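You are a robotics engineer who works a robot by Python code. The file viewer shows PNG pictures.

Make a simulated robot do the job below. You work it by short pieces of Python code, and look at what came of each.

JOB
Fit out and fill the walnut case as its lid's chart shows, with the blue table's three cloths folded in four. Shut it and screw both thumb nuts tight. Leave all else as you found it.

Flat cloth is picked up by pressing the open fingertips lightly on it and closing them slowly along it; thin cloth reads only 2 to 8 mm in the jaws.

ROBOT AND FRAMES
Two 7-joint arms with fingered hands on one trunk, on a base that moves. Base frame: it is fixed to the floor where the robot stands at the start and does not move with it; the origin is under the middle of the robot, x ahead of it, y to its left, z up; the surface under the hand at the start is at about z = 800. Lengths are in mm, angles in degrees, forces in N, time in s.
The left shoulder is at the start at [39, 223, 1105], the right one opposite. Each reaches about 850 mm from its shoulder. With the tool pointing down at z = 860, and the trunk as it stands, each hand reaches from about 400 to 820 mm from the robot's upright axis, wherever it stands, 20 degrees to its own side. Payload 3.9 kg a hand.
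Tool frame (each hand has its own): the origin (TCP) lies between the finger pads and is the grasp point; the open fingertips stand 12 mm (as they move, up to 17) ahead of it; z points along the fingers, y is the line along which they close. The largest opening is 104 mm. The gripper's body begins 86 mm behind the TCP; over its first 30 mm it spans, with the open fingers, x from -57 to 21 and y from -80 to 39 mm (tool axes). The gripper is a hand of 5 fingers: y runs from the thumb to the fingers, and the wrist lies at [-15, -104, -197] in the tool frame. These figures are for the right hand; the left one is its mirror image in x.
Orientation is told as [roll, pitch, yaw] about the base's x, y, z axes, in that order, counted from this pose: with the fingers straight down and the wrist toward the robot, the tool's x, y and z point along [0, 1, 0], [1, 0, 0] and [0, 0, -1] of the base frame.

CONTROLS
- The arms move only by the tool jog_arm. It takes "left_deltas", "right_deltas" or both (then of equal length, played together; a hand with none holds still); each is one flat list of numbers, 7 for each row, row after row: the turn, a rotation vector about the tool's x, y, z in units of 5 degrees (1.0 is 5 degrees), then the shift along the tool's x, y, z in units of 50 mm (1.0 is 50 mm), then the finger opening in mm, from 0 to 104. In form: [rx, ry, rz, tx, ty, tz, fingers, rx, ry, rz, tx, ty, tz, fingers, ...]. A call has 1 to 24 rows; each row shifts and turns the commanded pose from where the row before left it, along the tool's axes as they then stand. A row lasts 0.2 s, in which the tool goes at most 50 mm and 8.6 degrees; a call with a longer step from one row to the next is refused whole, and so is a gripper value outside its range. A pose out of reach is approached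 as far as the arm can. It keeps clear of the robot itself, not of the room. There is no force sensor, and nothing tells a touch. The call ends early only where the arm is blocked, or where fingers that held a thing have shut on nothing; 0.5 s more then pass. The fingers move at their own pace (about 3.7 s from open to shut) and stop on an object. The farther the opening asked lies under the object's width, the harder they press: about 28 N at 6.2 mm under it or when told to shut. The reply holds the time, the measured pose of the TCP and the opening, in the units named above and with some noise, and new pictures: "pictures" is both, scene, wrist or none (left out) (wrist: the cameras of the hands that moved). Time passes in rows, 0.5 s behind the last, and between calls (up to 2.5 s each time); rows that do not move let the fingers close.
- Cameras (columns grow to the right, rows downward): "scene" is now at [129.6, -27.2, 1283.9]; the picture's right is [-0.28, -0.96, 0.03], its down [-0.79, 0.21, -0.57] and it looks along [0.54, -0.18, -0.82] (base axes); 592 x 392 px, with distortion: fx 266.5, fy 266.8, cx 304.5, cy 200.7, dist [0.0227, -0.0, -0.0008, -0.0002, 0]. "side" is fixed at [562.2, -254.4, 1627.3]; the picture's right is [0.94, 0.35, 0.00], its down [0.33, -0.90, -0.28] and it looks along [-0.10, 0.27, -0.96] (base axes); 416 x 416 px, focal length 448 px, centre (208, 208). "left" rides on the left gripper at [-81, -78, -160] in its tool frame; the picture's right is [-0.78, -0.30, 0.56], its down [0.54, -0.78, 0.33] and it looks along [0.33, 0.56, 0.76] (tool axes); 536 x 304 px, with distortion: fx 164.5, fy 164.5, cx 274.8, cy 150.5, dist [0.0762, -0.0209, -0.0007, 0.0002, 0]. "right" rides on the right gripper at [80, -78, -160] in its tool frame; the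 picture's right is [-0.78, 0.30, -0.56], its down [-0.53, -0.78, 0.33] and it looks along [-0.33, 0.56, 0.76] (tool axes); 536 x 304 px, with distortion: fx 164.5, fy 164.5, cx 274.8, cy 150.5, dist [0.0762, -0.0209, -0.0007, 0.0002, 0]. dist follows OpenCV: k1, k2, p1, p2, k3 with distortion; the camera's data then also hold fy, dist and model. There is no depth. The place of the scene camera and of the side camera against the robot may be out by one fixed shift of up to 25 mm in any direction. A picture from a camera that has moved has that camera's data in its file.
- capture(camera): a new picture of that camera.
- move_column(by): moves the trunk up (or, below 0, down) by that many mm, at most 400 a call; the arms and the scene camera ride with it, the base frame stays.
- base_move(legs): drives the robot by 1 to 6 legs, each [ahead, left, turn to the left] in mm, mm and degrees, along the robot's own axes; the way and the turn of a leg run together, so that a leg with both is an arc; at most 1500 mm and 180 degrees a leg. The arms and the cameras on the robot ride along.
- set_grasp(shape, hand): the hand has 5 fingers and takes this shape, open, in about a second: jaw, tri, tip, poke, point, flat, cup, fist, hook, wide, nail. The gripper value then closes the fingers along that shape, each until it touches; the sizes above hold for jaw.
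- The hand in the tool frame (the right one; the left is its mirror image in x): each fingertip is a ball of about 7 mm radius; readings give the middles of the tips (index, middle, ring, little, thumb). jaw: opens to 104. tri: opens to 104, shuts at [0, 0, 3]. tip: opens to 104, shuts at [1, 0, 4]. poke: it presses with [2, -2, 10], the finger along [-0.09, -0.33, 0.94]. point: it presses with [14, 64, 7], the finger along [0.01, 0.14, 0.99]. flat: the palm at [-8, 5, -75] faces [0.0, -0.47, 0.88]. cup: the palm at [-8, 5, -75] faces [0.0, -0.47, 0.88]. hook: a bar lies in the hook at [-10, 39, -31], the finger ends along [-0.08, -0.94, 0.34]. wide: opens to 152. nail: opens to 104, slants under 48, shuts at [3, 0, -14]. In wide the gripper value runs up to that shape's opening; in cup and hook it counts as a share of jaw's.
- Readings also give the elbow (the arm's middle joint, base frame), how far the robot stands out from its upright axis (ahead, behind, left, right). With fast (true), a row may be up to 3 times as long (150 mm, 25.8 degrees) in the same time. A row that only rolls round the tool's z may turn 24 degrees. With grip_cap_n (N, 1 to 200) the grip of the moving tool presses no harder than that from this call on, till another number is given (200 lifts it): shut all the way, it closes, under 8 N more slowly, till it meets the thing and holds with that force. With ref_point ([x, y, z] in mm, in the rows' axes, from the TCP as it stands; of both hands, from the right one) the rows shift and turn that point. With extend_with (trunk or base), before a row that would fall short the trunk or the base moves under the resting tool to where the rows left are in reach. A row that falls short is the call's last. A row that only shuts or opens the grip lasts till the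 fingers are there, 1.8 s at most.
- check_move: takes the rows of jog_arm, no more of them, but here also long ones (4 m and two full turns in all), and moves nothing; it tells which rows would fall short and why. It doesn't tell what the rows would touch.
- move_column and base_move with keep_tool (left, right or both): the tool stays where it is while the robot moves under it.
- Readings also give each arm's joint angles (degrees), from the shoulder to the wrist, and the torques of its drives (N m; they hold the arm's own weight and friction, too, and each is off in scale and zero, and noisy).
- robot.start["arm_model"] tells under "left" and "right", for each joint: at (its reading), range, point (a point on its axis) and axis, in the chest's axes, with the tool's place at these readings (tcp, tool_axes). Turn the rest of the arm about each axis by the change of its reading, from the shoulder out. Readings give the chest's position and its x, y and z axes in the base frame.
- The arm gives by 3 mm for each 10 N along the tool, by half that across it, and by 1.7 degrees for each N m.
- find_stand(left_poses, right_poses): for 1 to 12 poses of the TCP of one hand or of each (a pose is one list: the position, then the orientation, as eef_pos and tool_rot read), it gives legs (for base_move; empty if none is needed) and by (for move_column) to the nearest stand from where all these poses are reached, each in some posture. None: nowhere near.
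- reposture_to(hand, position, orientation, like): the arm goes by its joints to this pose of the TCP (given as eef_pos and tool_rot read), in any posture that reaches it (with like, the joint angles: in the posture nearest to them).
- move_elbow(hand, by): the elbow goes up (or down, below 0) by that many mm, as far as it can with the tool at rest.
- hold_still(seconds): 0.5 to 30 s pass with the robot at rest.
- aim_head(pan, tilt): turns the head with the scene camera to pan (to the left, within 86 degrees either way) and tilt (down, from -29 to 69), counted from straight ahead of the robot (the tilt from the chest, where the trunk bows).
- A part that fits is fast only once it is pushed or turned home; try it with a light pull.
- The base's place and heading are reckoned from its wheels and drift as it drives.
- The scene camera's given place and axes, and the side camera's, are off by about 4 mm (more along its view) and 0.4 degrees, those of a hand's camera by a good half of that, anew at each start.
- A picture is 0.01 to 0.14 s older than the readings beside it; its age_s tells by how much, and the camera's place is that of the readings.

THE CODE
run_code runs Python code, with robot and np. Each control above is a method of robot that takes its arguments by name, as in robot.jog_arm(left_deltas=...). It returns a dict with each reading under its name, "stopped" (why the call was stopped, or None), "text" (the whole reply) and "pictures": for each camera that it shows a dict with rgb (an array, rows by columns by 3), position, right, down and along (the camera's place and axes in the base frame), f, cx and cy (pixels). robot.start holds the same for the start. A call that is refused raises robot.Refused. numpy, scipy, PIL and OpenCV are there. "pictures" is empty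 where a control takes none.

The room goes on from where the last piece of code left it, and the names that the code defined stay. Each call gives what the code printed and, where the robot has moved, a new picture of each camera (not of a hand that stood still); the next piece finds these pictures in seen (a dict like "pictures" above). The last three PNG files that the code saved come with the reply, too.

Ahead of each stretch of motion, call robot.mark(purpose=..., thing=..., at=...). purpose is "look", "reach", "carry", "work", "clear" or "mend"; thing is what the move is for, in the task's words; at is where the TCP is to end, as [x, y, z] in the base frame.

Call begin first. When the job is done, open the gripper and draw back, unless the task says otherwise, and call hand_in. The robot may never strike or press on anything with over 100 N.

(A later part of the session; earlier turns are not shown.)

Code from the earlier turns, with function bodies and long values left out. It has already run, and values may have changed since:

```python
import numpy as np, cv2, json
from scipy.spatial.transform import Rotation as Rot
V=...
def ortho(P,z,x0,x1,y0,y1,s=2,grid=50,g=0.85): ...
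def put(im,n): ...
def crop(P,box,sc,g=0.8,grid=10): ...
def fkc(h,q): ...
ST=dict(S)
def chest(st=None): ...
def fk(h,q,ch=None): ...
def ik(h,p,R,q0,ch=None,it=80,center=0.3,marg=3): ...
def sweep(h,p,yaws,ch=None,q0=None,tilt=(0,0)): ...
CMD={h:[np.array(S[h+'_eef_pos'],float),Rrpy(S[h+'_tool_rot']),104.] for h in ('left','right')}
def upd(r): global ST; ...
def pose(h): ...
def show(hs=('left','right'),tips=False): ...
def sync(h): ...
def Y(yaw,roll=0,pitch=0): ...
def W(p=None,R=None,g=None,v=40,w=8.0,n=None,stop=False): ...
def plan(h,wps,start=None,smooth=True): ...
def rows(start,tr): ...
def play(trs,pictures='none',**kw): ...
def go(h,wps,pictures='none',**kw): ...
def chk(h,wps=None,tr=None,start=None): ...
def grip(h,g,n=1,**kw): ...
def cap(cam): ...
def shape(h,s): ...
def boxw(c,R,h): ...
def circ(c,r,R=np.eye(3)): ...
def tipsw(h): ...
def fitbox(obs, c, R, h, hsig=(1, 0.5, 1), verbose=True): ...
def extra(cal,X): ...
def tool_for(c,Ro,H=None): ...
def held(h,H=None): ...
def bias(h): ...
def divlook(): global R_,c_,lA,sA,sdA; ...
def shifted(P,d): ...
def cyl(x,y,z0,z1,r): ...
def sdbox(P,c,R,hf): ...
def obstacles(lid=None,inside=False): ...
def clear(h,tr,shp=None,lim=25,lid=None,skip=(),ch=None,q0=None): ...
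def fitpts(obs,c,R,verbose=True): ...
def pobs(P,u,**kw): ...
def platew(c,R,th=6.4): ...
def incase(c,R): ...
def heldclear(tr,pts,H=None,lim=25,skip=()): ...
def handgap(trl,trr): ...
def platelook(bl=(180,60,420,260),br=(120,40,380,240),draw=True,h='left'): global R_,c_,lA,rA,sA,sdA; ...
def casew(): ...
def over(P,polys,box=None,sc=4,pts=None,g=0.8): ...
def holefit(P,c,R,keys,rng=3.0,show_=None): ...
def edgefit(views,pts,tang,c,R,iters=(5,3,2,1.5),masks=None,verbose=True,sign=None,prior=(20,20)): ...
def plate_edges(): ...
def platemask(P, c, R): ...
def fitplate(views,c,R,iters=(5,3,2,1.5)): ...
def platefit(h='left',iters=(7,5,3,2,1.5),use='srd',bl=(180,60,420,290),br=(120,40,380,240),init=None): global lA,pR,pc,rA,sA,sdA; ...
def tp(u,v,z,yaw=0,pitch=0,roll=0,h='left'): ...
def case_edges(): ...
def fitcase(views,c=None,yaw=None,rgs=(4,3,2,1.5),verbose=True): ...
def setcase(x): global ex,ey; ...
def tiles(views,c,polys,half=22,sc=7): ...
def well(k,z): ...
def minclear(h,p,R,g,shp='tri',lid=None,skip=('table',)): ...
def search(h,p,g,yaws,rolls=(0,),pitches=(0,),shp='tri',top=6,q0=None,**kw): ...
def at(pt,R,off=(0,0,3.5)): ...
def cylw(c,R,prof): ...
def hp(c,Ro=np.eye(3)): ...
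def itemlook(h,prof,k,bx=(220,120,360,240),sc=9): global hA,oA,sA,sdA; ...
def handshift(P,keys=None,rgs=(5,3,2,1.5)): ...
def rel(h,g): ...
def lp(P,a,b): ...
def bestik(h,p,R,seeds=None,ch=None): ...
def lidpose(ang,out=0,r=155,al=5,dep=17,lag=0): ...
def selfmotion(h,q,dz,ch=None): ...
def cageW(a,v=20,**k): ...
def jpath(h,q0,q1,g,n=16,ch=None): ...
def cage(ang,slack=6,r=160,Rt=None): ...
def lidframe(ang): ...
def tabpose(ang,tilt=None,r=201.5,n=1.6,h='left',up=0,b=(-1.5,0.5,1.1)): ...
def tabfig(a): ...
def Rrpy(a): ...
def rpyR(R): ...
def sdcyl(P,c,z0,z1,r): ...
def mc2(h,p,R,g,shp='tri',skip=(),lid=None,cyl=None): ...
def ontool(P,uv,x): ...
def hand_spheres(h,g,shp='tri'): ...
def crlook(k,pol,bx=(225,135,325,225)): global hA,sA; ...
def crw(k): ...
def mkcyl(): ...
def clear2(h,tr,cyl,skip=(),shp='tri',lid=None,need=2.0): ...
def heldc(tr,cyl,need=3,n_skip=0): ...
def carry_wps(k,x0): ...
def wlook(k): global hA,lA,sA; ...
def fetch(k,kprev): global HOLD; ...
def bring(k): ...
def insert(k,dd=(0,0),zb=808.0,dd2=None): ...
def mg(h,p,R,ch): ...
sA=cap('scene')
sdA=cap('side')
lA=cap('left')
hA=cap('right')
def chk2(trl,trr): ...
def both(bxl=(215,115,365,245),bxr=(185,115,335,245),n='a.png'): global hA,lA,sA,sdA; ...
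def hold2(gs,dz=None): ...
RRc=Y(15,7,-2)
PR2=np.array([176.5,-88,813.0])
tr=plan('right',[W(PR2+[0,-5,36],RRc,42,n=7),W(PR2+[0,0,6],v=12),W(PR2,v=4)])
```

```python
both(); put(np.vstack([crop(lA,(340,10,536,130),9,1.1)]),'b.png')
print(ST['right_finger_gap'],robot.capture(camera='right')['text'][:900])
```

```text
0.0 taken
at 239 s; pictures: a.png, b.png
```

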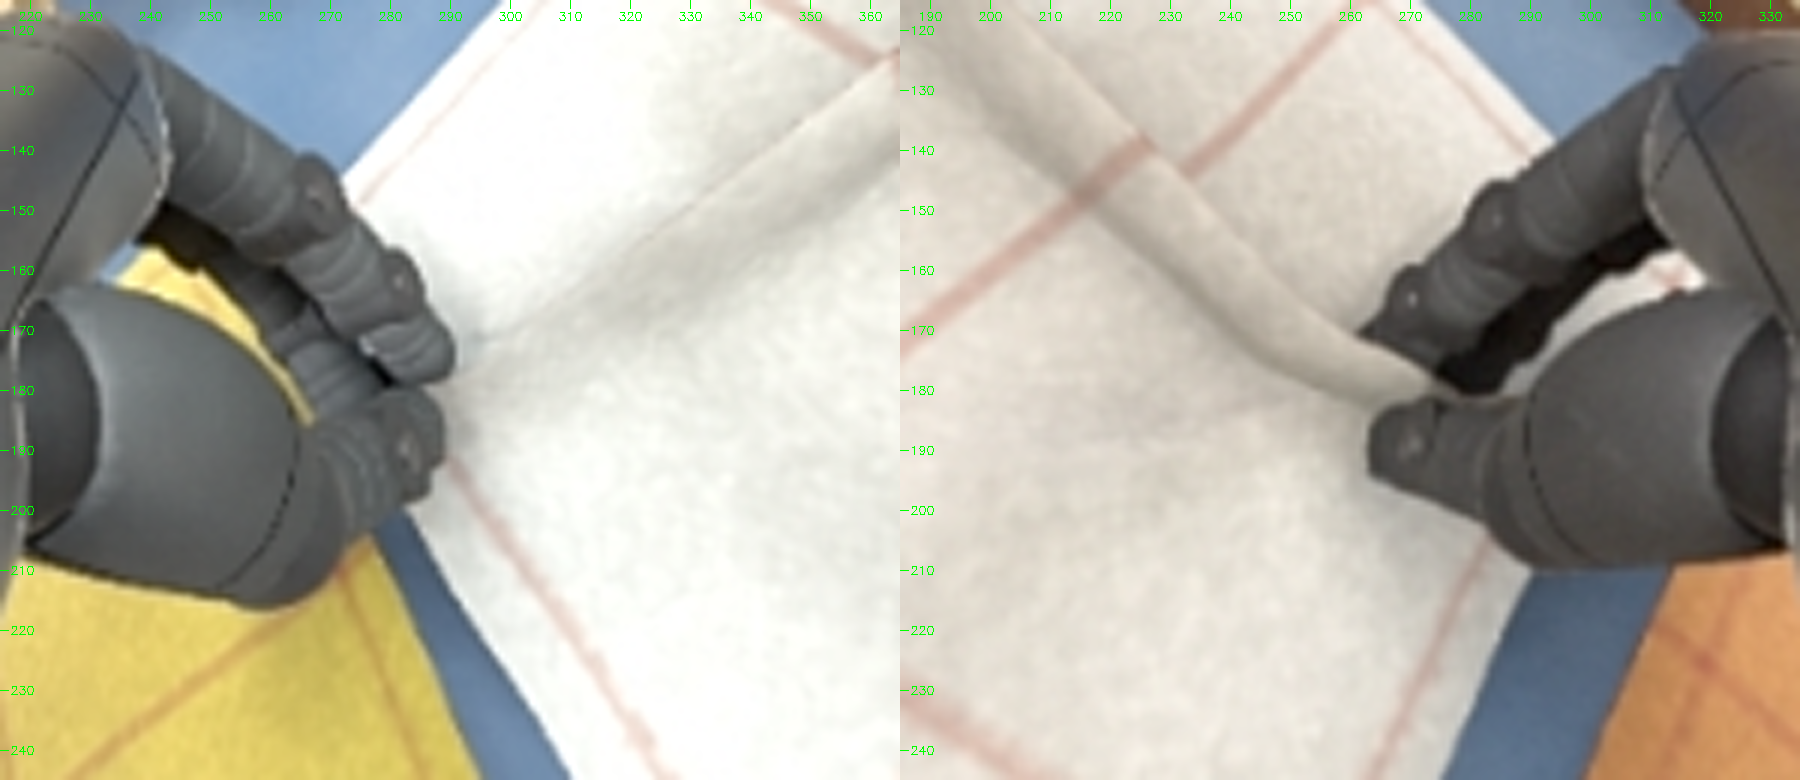

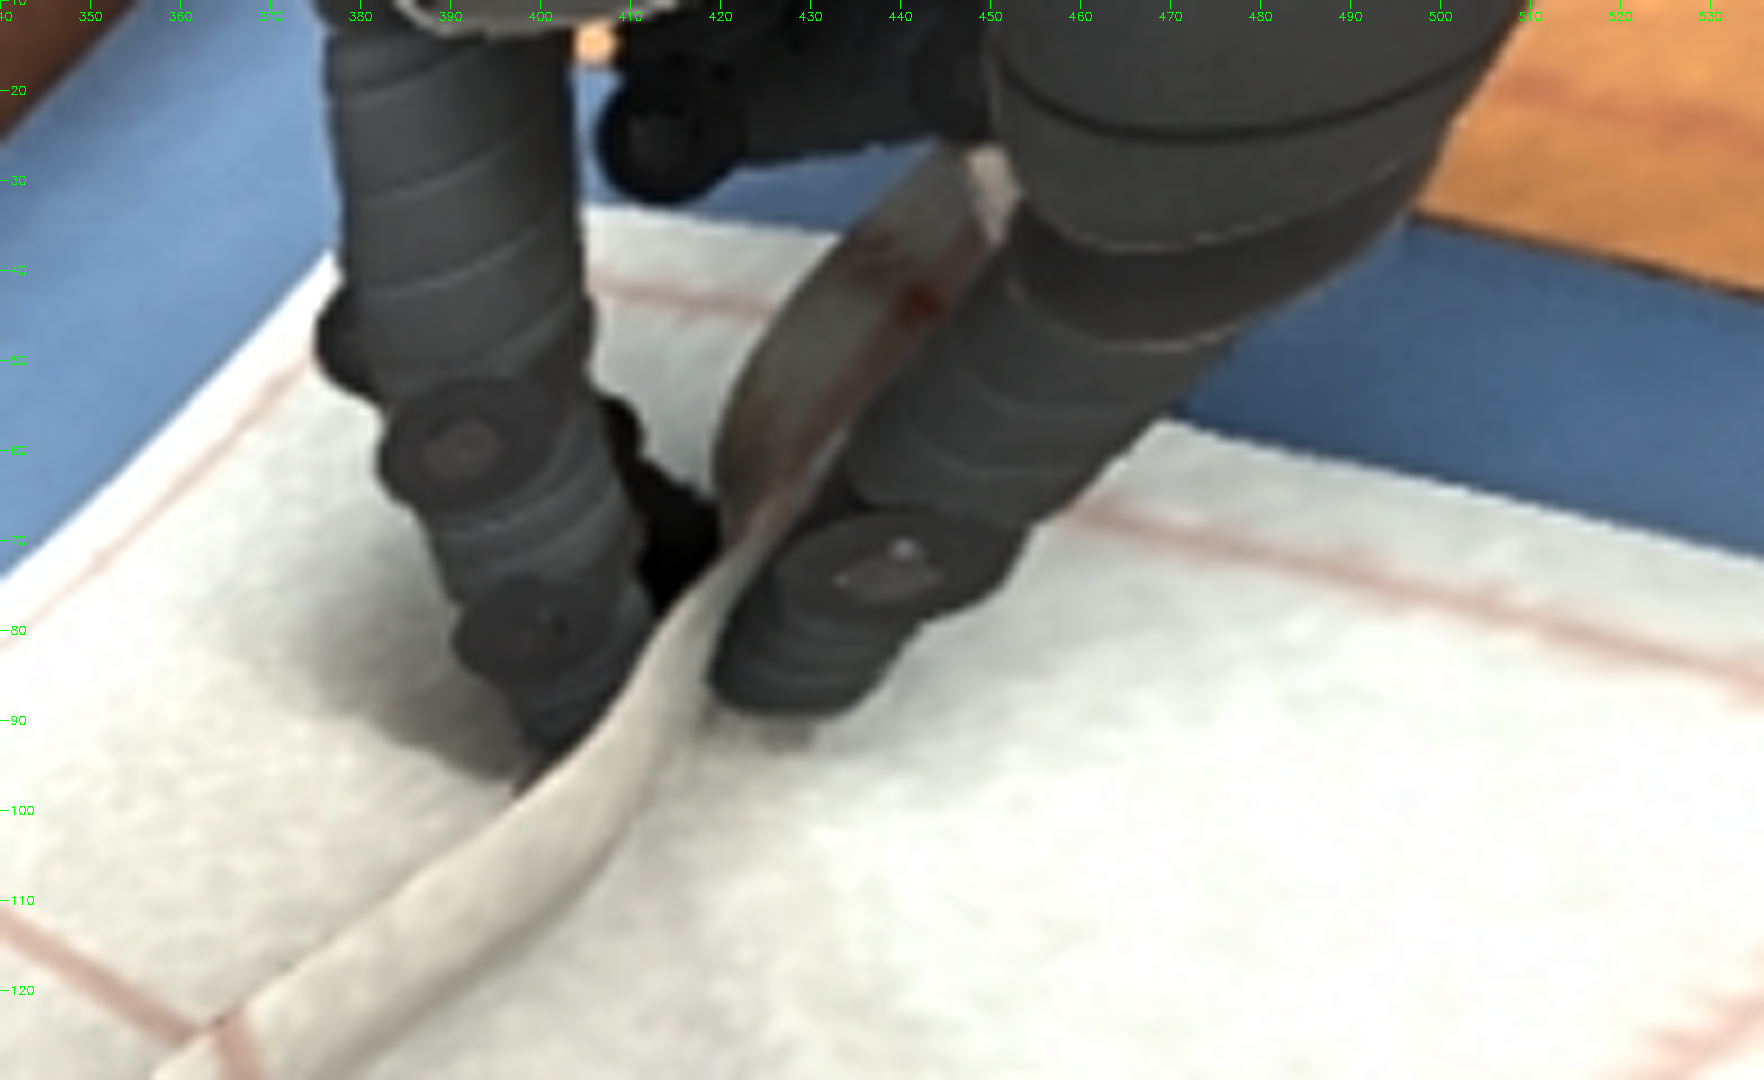

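```python
robot.mark(purpose='work',thing='grey cloth (first fold)',at=[178.,89.,945.])
ZT=945
r=play({'left':plan('left',[W(CMD['left'][0]+[0,0,8],n=2),W([176,89,ZT],v=18)]),'right':plan('right',[W(CMD['right'][0]+[0,0,20],n=2),W([176,-88,ZT-18],v=18)])}); show(tips=True)
both(); put(crop(sA,(205,120,405,280),8,1.2),'b.png')
```

```text
left t 241.5 [175.8, 89.7, 945.5] [-0.2, -2.2, -12.0] gap 2.8 | cmd [176.  89. 945.] [ -0.2  -2.1 -12. ] 0.0 | q [85.1, 40.6, -70.9, 129.9, 53.6, -92.6, 70.5] elbow [39.0, 420.0, 1064.0]
   tips [[-8.9, 5.5, 4.2], [7.8, 3.6, 1.3], [25.8, -4.1, -64.1], [37.2, -4.5, -70.3], [-1.4, -8.1, 2.7]] torques [12.42, 0.58, 5.8, 0.09, -0.71, 0.19, 0.01]
right t 241.5 [175.7, -88.4, 927.1] [6.9, -2.2, 14.8] gap 0.0 | cmd [176. -88. 927.] [ 7. -2. 15.] 0.0 | q [92.5, 47.0, -83.7, 129.7, 56.1, -74.4, 73.4] elbow [17.0, -451.0, 1094.0]
   tips [[9.9, 4.6, 4.2], [-7.8, 7.3, 5.1], [-25.5, -3.4, -65.2], [-37.5, -5.3, -70.8], [0.2, -8.6, 3.9]] torques [11.61, 0.6, 8.45, -0.27, -0.41, 0.25, -0.09]
at 242 s; pictures: scene, right, left, side, a.png, b.png
```

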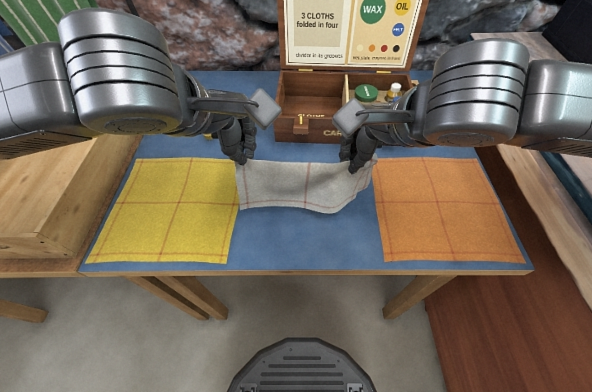

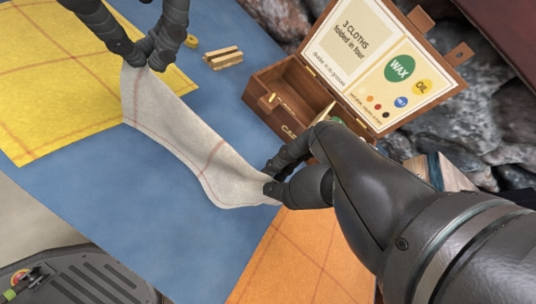

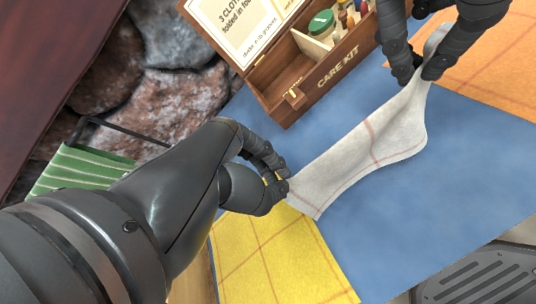

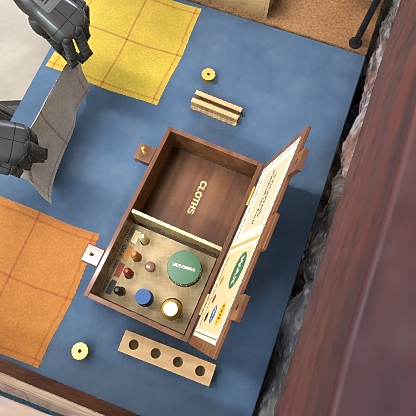

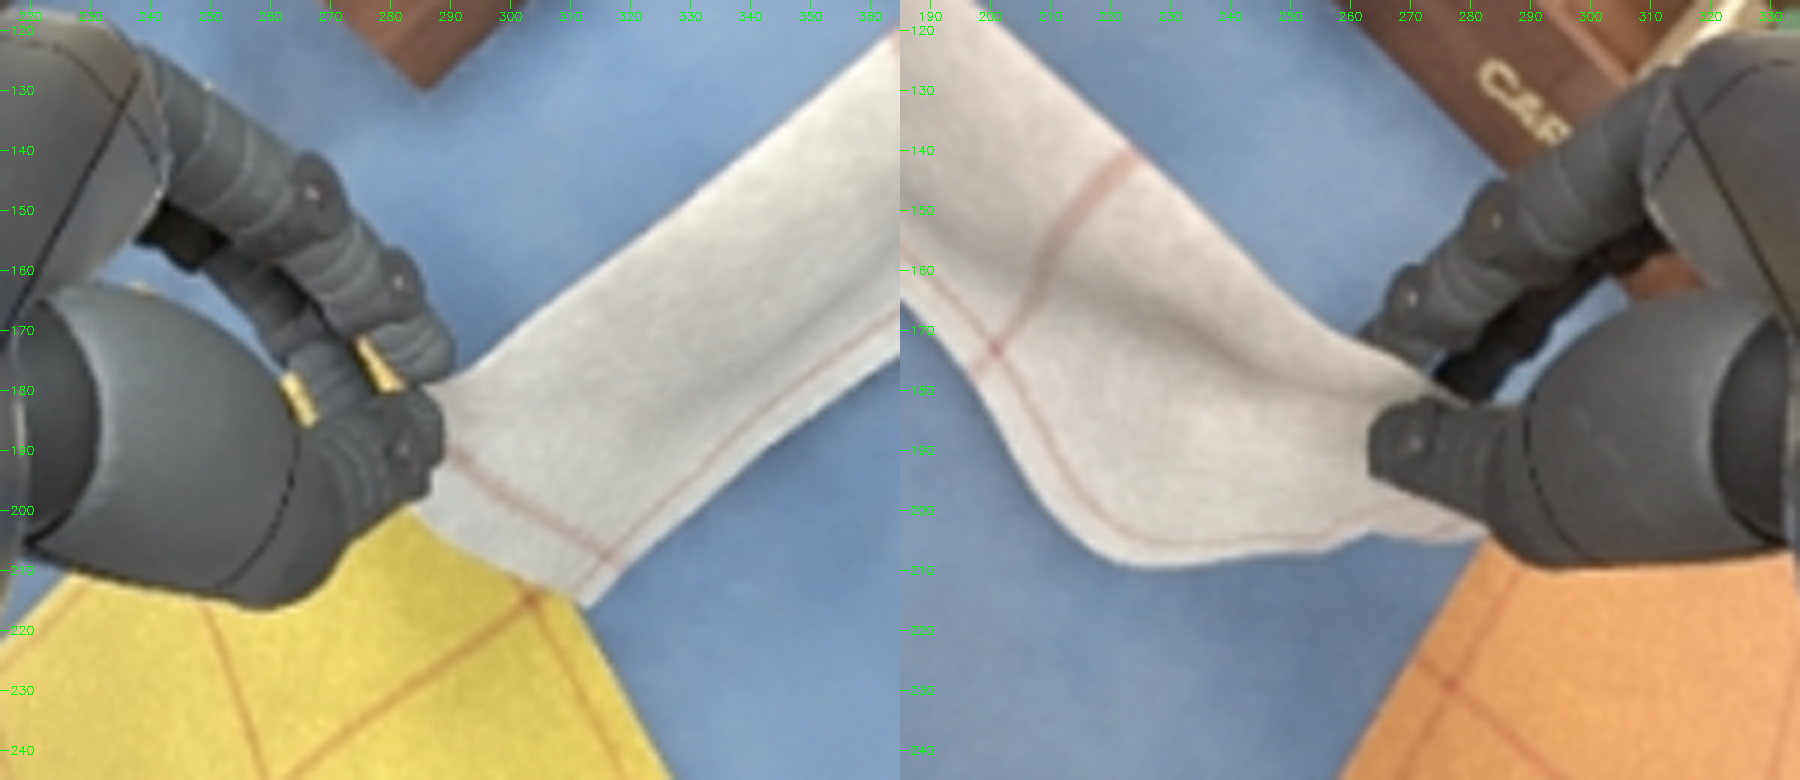

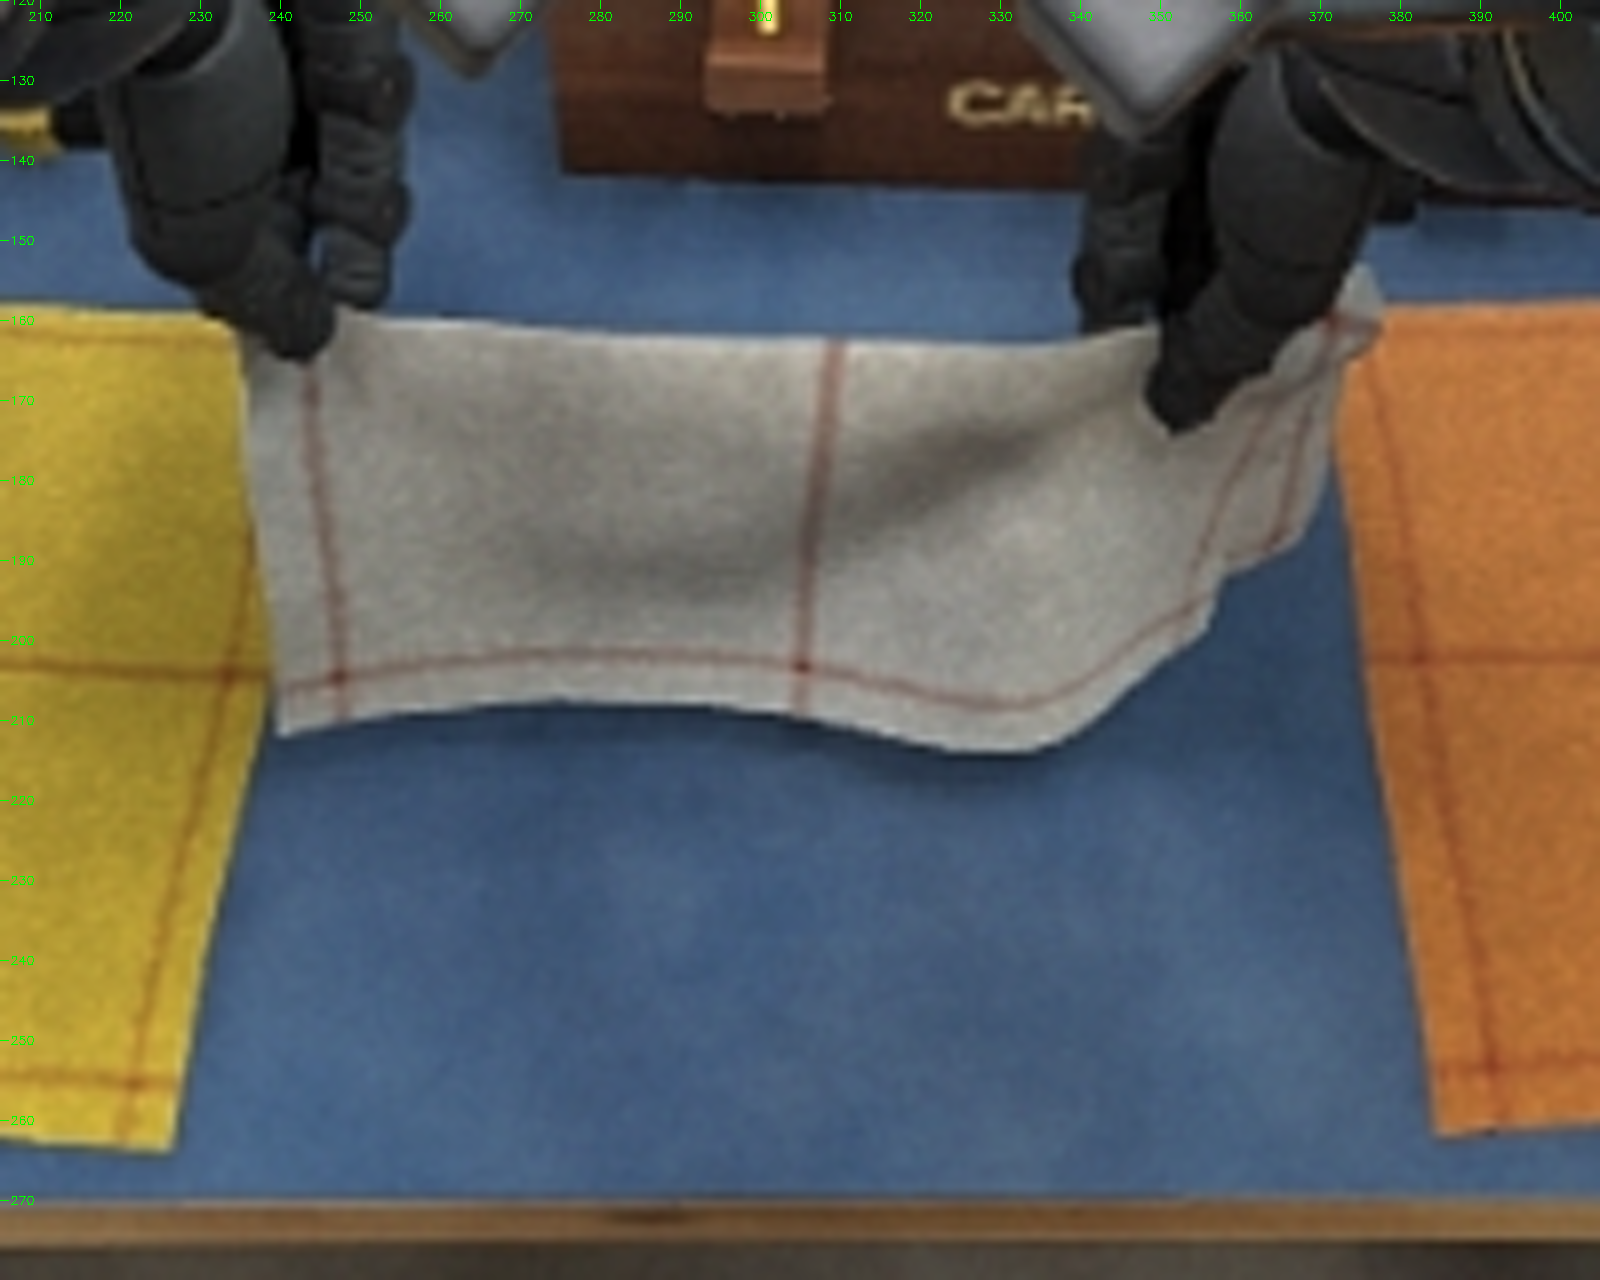

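```python
def Ry(a): return Rot.from_euler('y',a,degrees=True).as_matrix()
def Rx(a): return Rot.from_euler('x',a,degrees=True).as_matrix()
def laydown(h,bite,y,x0=105,xe=243,pe=30,ze=819):
    R_=CMD[h][1]; L=128.; w=[]
    # crest path: (x,z,lean of the cloth from upright, hand pitch)
    for x,z,lean,pt,v in ((x0,944,0,6,20),(x0+22,926,15,10,18),(x0+65,895,38,18,20),(x0+105,858,58,26,20),(xe,ze+8,70,pe,16)):
        c=np.array([x,y,z],float)-bite*np.array([np.sin(np.radians(lean)),0,np.cos(np.radians(lean))])
        w.append(W(c,Ry(pt)@R_,v=v))
    w[-1]['p'][2]=ze
    return w
wl=laydown('left',0,85); wr=laydown('right',18,-92)
def plan2(wl,wr):
    pl,pr=CMD['left'][0],CMD['right'][0]
    for a,b in zip(wl,wr):
        n=max(np.linalg.norm(a['p']-pl)/a['v'],np.linalg.norm(b['p']-pr)/b['v'],a['n'] or 0,b['n'] or 0,1.0); a['n']=b['n']=n; a['w']=b['w']=1e3; pl,pr=a['p'],b['p']
    return plan('left',wl),plan('right',wr)
trl,trr=plan2(wl,wr); print(len(trl),len(trr)); clear('left',trl); clear('right',trr); handgap(trl,trr); print(chk2(trl,trr)[:300])
print(max(np.linalg.norm(r_[:3]) for r_ in rows(CMD['left'],trl))*5)
```

```text
16 16
ik err 0.0 margin 7 end q [ 91.  30. -95.  88.  83. -71.  49.] {'table': (4.6, 'finger', 15)}
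ik err 0.0 margin 6 end q [ 84.  36. -87.  92.  83. -71.  47.] {'table': (3.5, 'finger', 15)}
hands (26, 'cam', 'cam', 0)
every row is in reach
left fingertips at the last pose, as now bent (base frame): [[243.0, 75.0, 814.0], [246.0, 92.0, 814.0], [274.0, 112.0, 875.0], [277.0, 123.0, 879.0], [234.0, 86.0, 821.0]]
right fingertips at the last pose, as now bent (base frame): [[225.0, -81.0, 816.0], [231.0, -97.0, 809.0
2.8679941902853843
at 243 s; pictures: scene, side
```

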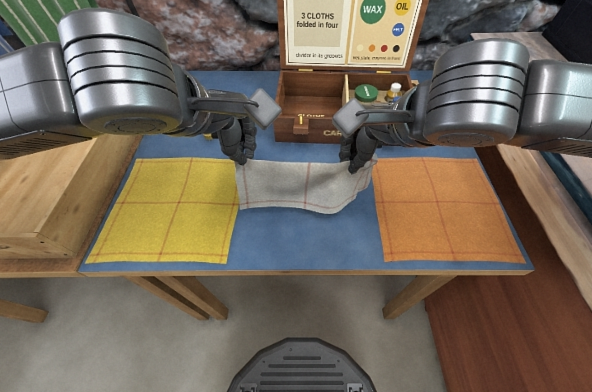

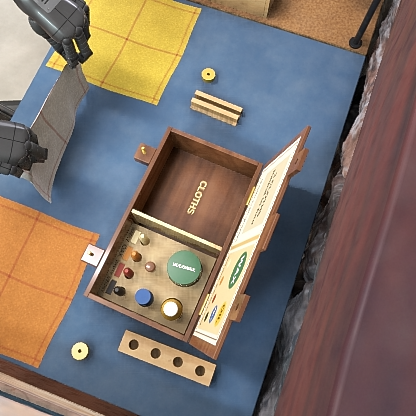

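```python
wl=laydown('left',0,85,ze=821); wr=laydown('right',18,-92,ze=823)
trl,trr=plan2(wl,wr)
robot.mark(purpose='work',thing='grey cloth (lay the first fold down)',at=[float(x) for x in trl[-1][0]])
play({'left':trl,'right':trr}); show(tips=True)
both(); put(np.hstack([ortho(sA,805,30,330,-170,140,s=3,g=1.3),ortho(sdA,805,30,330,-170,140,s=3,g=1.3)]),'b.png')
```

```text
left t 246.7 [242.7, 85.0, 821.0] [-6.8, 27.3, -13.6] gap 2.8 | cmd [243.  85. 821.] [ -6.9  27.2 -13.5] 0.0 | q [76.8, 29.0, -73.6, 88.5, 70.5, -85.2, 46.3] elbow [63.1, 363.0, 1016.0]
   tips [[-8.9, 5.5, 4.2], [7.8, 3.6, 1.3], [25.8, -4.1, -64.1], [37.2, -4.5, -70.3], [-1.4, -8.1, 2.7]] torques [15.71, 1.21, 6.1, 2.19, -0.15, 0.33, 0.04]
right t 246.7 [225.8, -92.3, 822.8] [15.5, 26.9, 16.7] gap 0.0 | cmd [226.1 -92.  823. ] [15.3 26.9 16.9] 0.0 | q [83.7, 35.8, -85.2, 92.6, 82.7, -71.8, 47.5] elbow [51.0, -400.0, 1050.0]
   tips [[8.8, 3.7, 4.8], [-8.1, 6.4, 5.7], [-25.5, -3.4, -65.2], [-37.5, -5.3, -70.8], [-0.6, -8.5, 3.9]] torques [14.52, 0.7, 9.09, 1.22, 0.09, 0.34, -0.06]
at 247 s; pictures: scene, right, left, side, a.png, b.png
```

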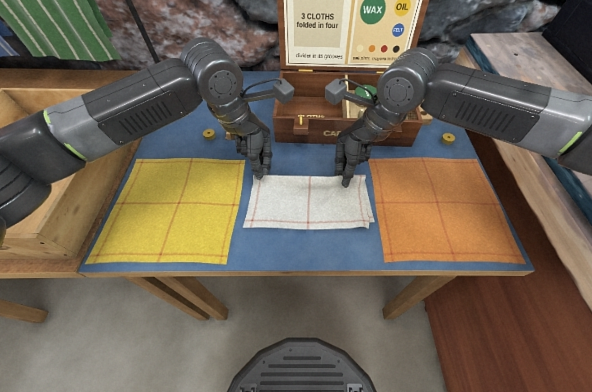

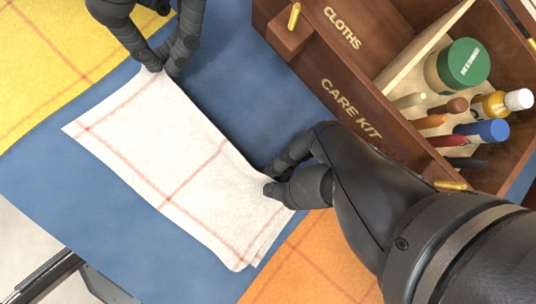

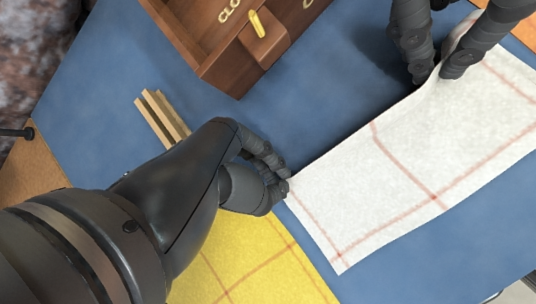

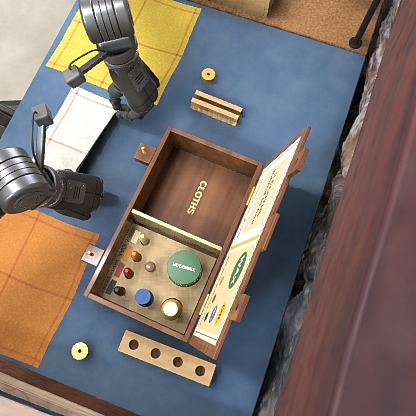

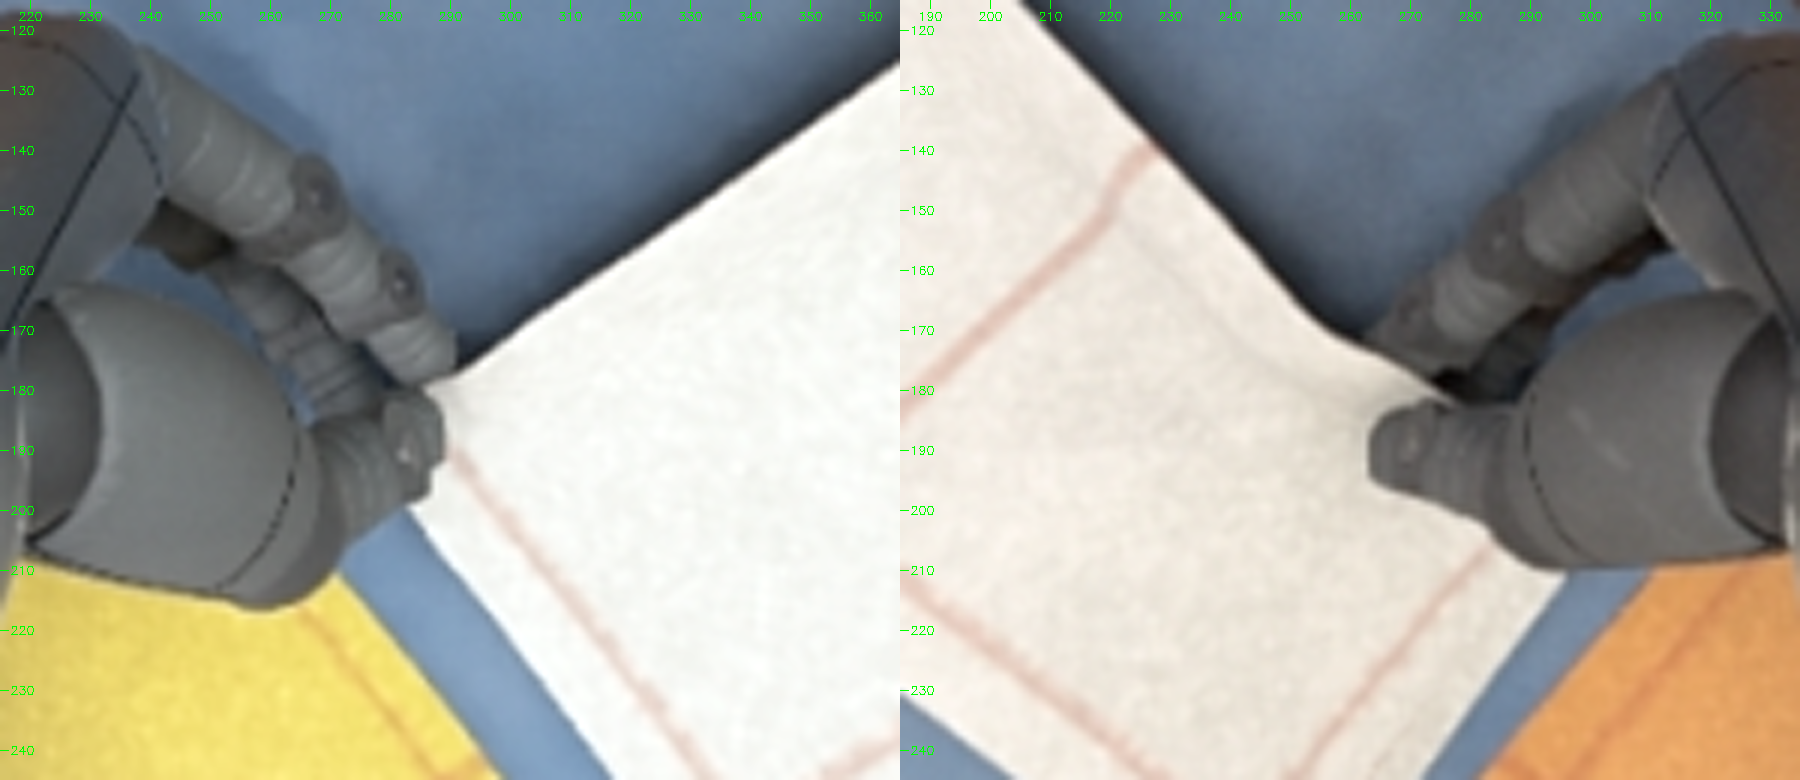

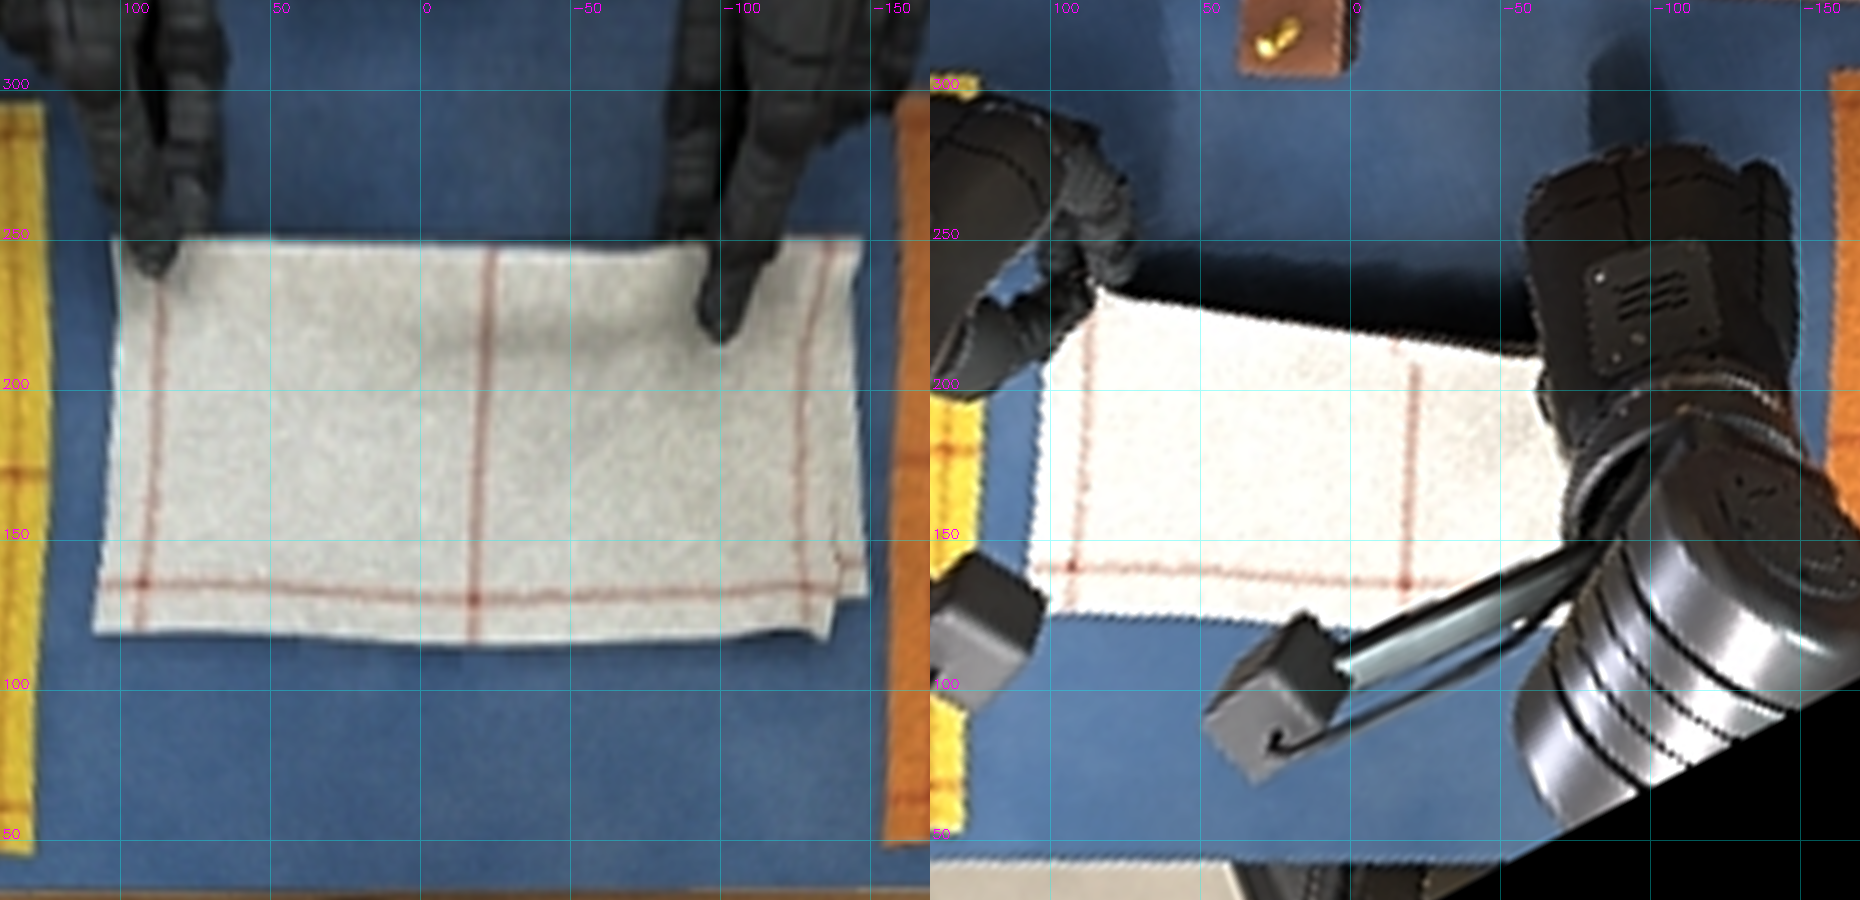

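```python
pl,pr=CMD['left'][0].copy(),CMD['right'][0].copy(); Rl_,Rr_=CMD['left'][1],CMD['right'][1]
LPK=np.array([190,200,930.]); RLK=Y(-40)
trl=[(pl+d,Rl_,g) for d,g in (([1,0,1],13),([3,0,3],14),([7,0,5],18),([12,0,9],22))]
trr=[(pr+d,Rr_,g) for d,g in (([2,0,1],13),([7,0,3],14),([15,0,5],18),([25,0,8],22))]
trl+=plan('left',[W(pl+[12,5,45],v=18,g=30),W(LPK,RLK,46,v=30)],start=trl[-1])
trr+=plan('right',[W(pr+[32,0,30],v=14,g=30),W([205,-70,895],Y(50,0,5),50,v=30)],start=trr[-1])
clear('left',trl); clear('right',trr); handgap(trl,trr)
clear2('left',trl,{}); clear2('right',trr,{})
robot.mark(purpose='clear',thing='grey cloth',at=[205.,-70.,895.])
play({'left':trl,'right':trr}); show(tips=True)
both(); put(np.hstack([ortho(sA,805,30,330,-170,140,s=3,g=1.3),ortho(sdA,805,30,330,-170,140,s=3,g=1.3)]),'b.png')
put(np.hstack([ortho(lA,805,30,330,-170,140,s=3,g=1.3),ortho(hA,805,30,330,-170,140,s=3,g=1.3)]),'a.png')
```

```text
ik err 0.0 margin 22 end q [ 83.  66. -71. 122.  79. -64.  17.] {'table': (4.6, 'finger', 0)}
ik err 0.0 margin 32 end q [ 89.  41. -83. 112.  75. -65.  22.] {'table': (5.6, 'finger', 0), 'front': (18.6, 'curled', 4)}
hands (26, 'cam', 'cam', 1)
{}
{}
left t 250.2 [189.5, 201.1, 929.7] [-0.1, -0.3, -39.9] gap 45.3 | cmd [190. 200. 930.] [  0.   0. -40.] 46.0 | q [74.6, 64.3, -60.8, 121.8, 77.7, -67.2, 16.0] elbow [-68.0, 510.0, 1059.0]
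   tips [[-8.9, 29.2, 4.0], [9.6, 29.7, 3.8], [25.4, -7.5, -55.1], [36.9, -7.9, -62.1], [0.0, -30.4, 3.1]] torques [11.26, 3.36, 6.32, 0.54, -0.15, 0.75, 0.04]
right t 250.2 [204.6, -69.5, 894.9] [-0.1, 5.0, 49.9] gap 49.1 | cmd [205. -70. 895.] [-0.  5. 50.] 50.0 | q [89.6, 40.8, -83.4, 111.8, 74.5, -64.2, 22.8] elbow [38.0, -424.0, 1081.0]
   tips [[9.5, 31.4, 4.0], [-9.6, 31.9, 4.0], [-24.4, -6.5, -54.5], [-36.0, -8.1, -62.0], [-0.2, -33.2, 3.0]] torques [13.08, 0.8, 9.13, 0.42, -0.02, 0.61, -0.03]
at 250 s; pictures: scene, right, left, side, b.png, a.png
```

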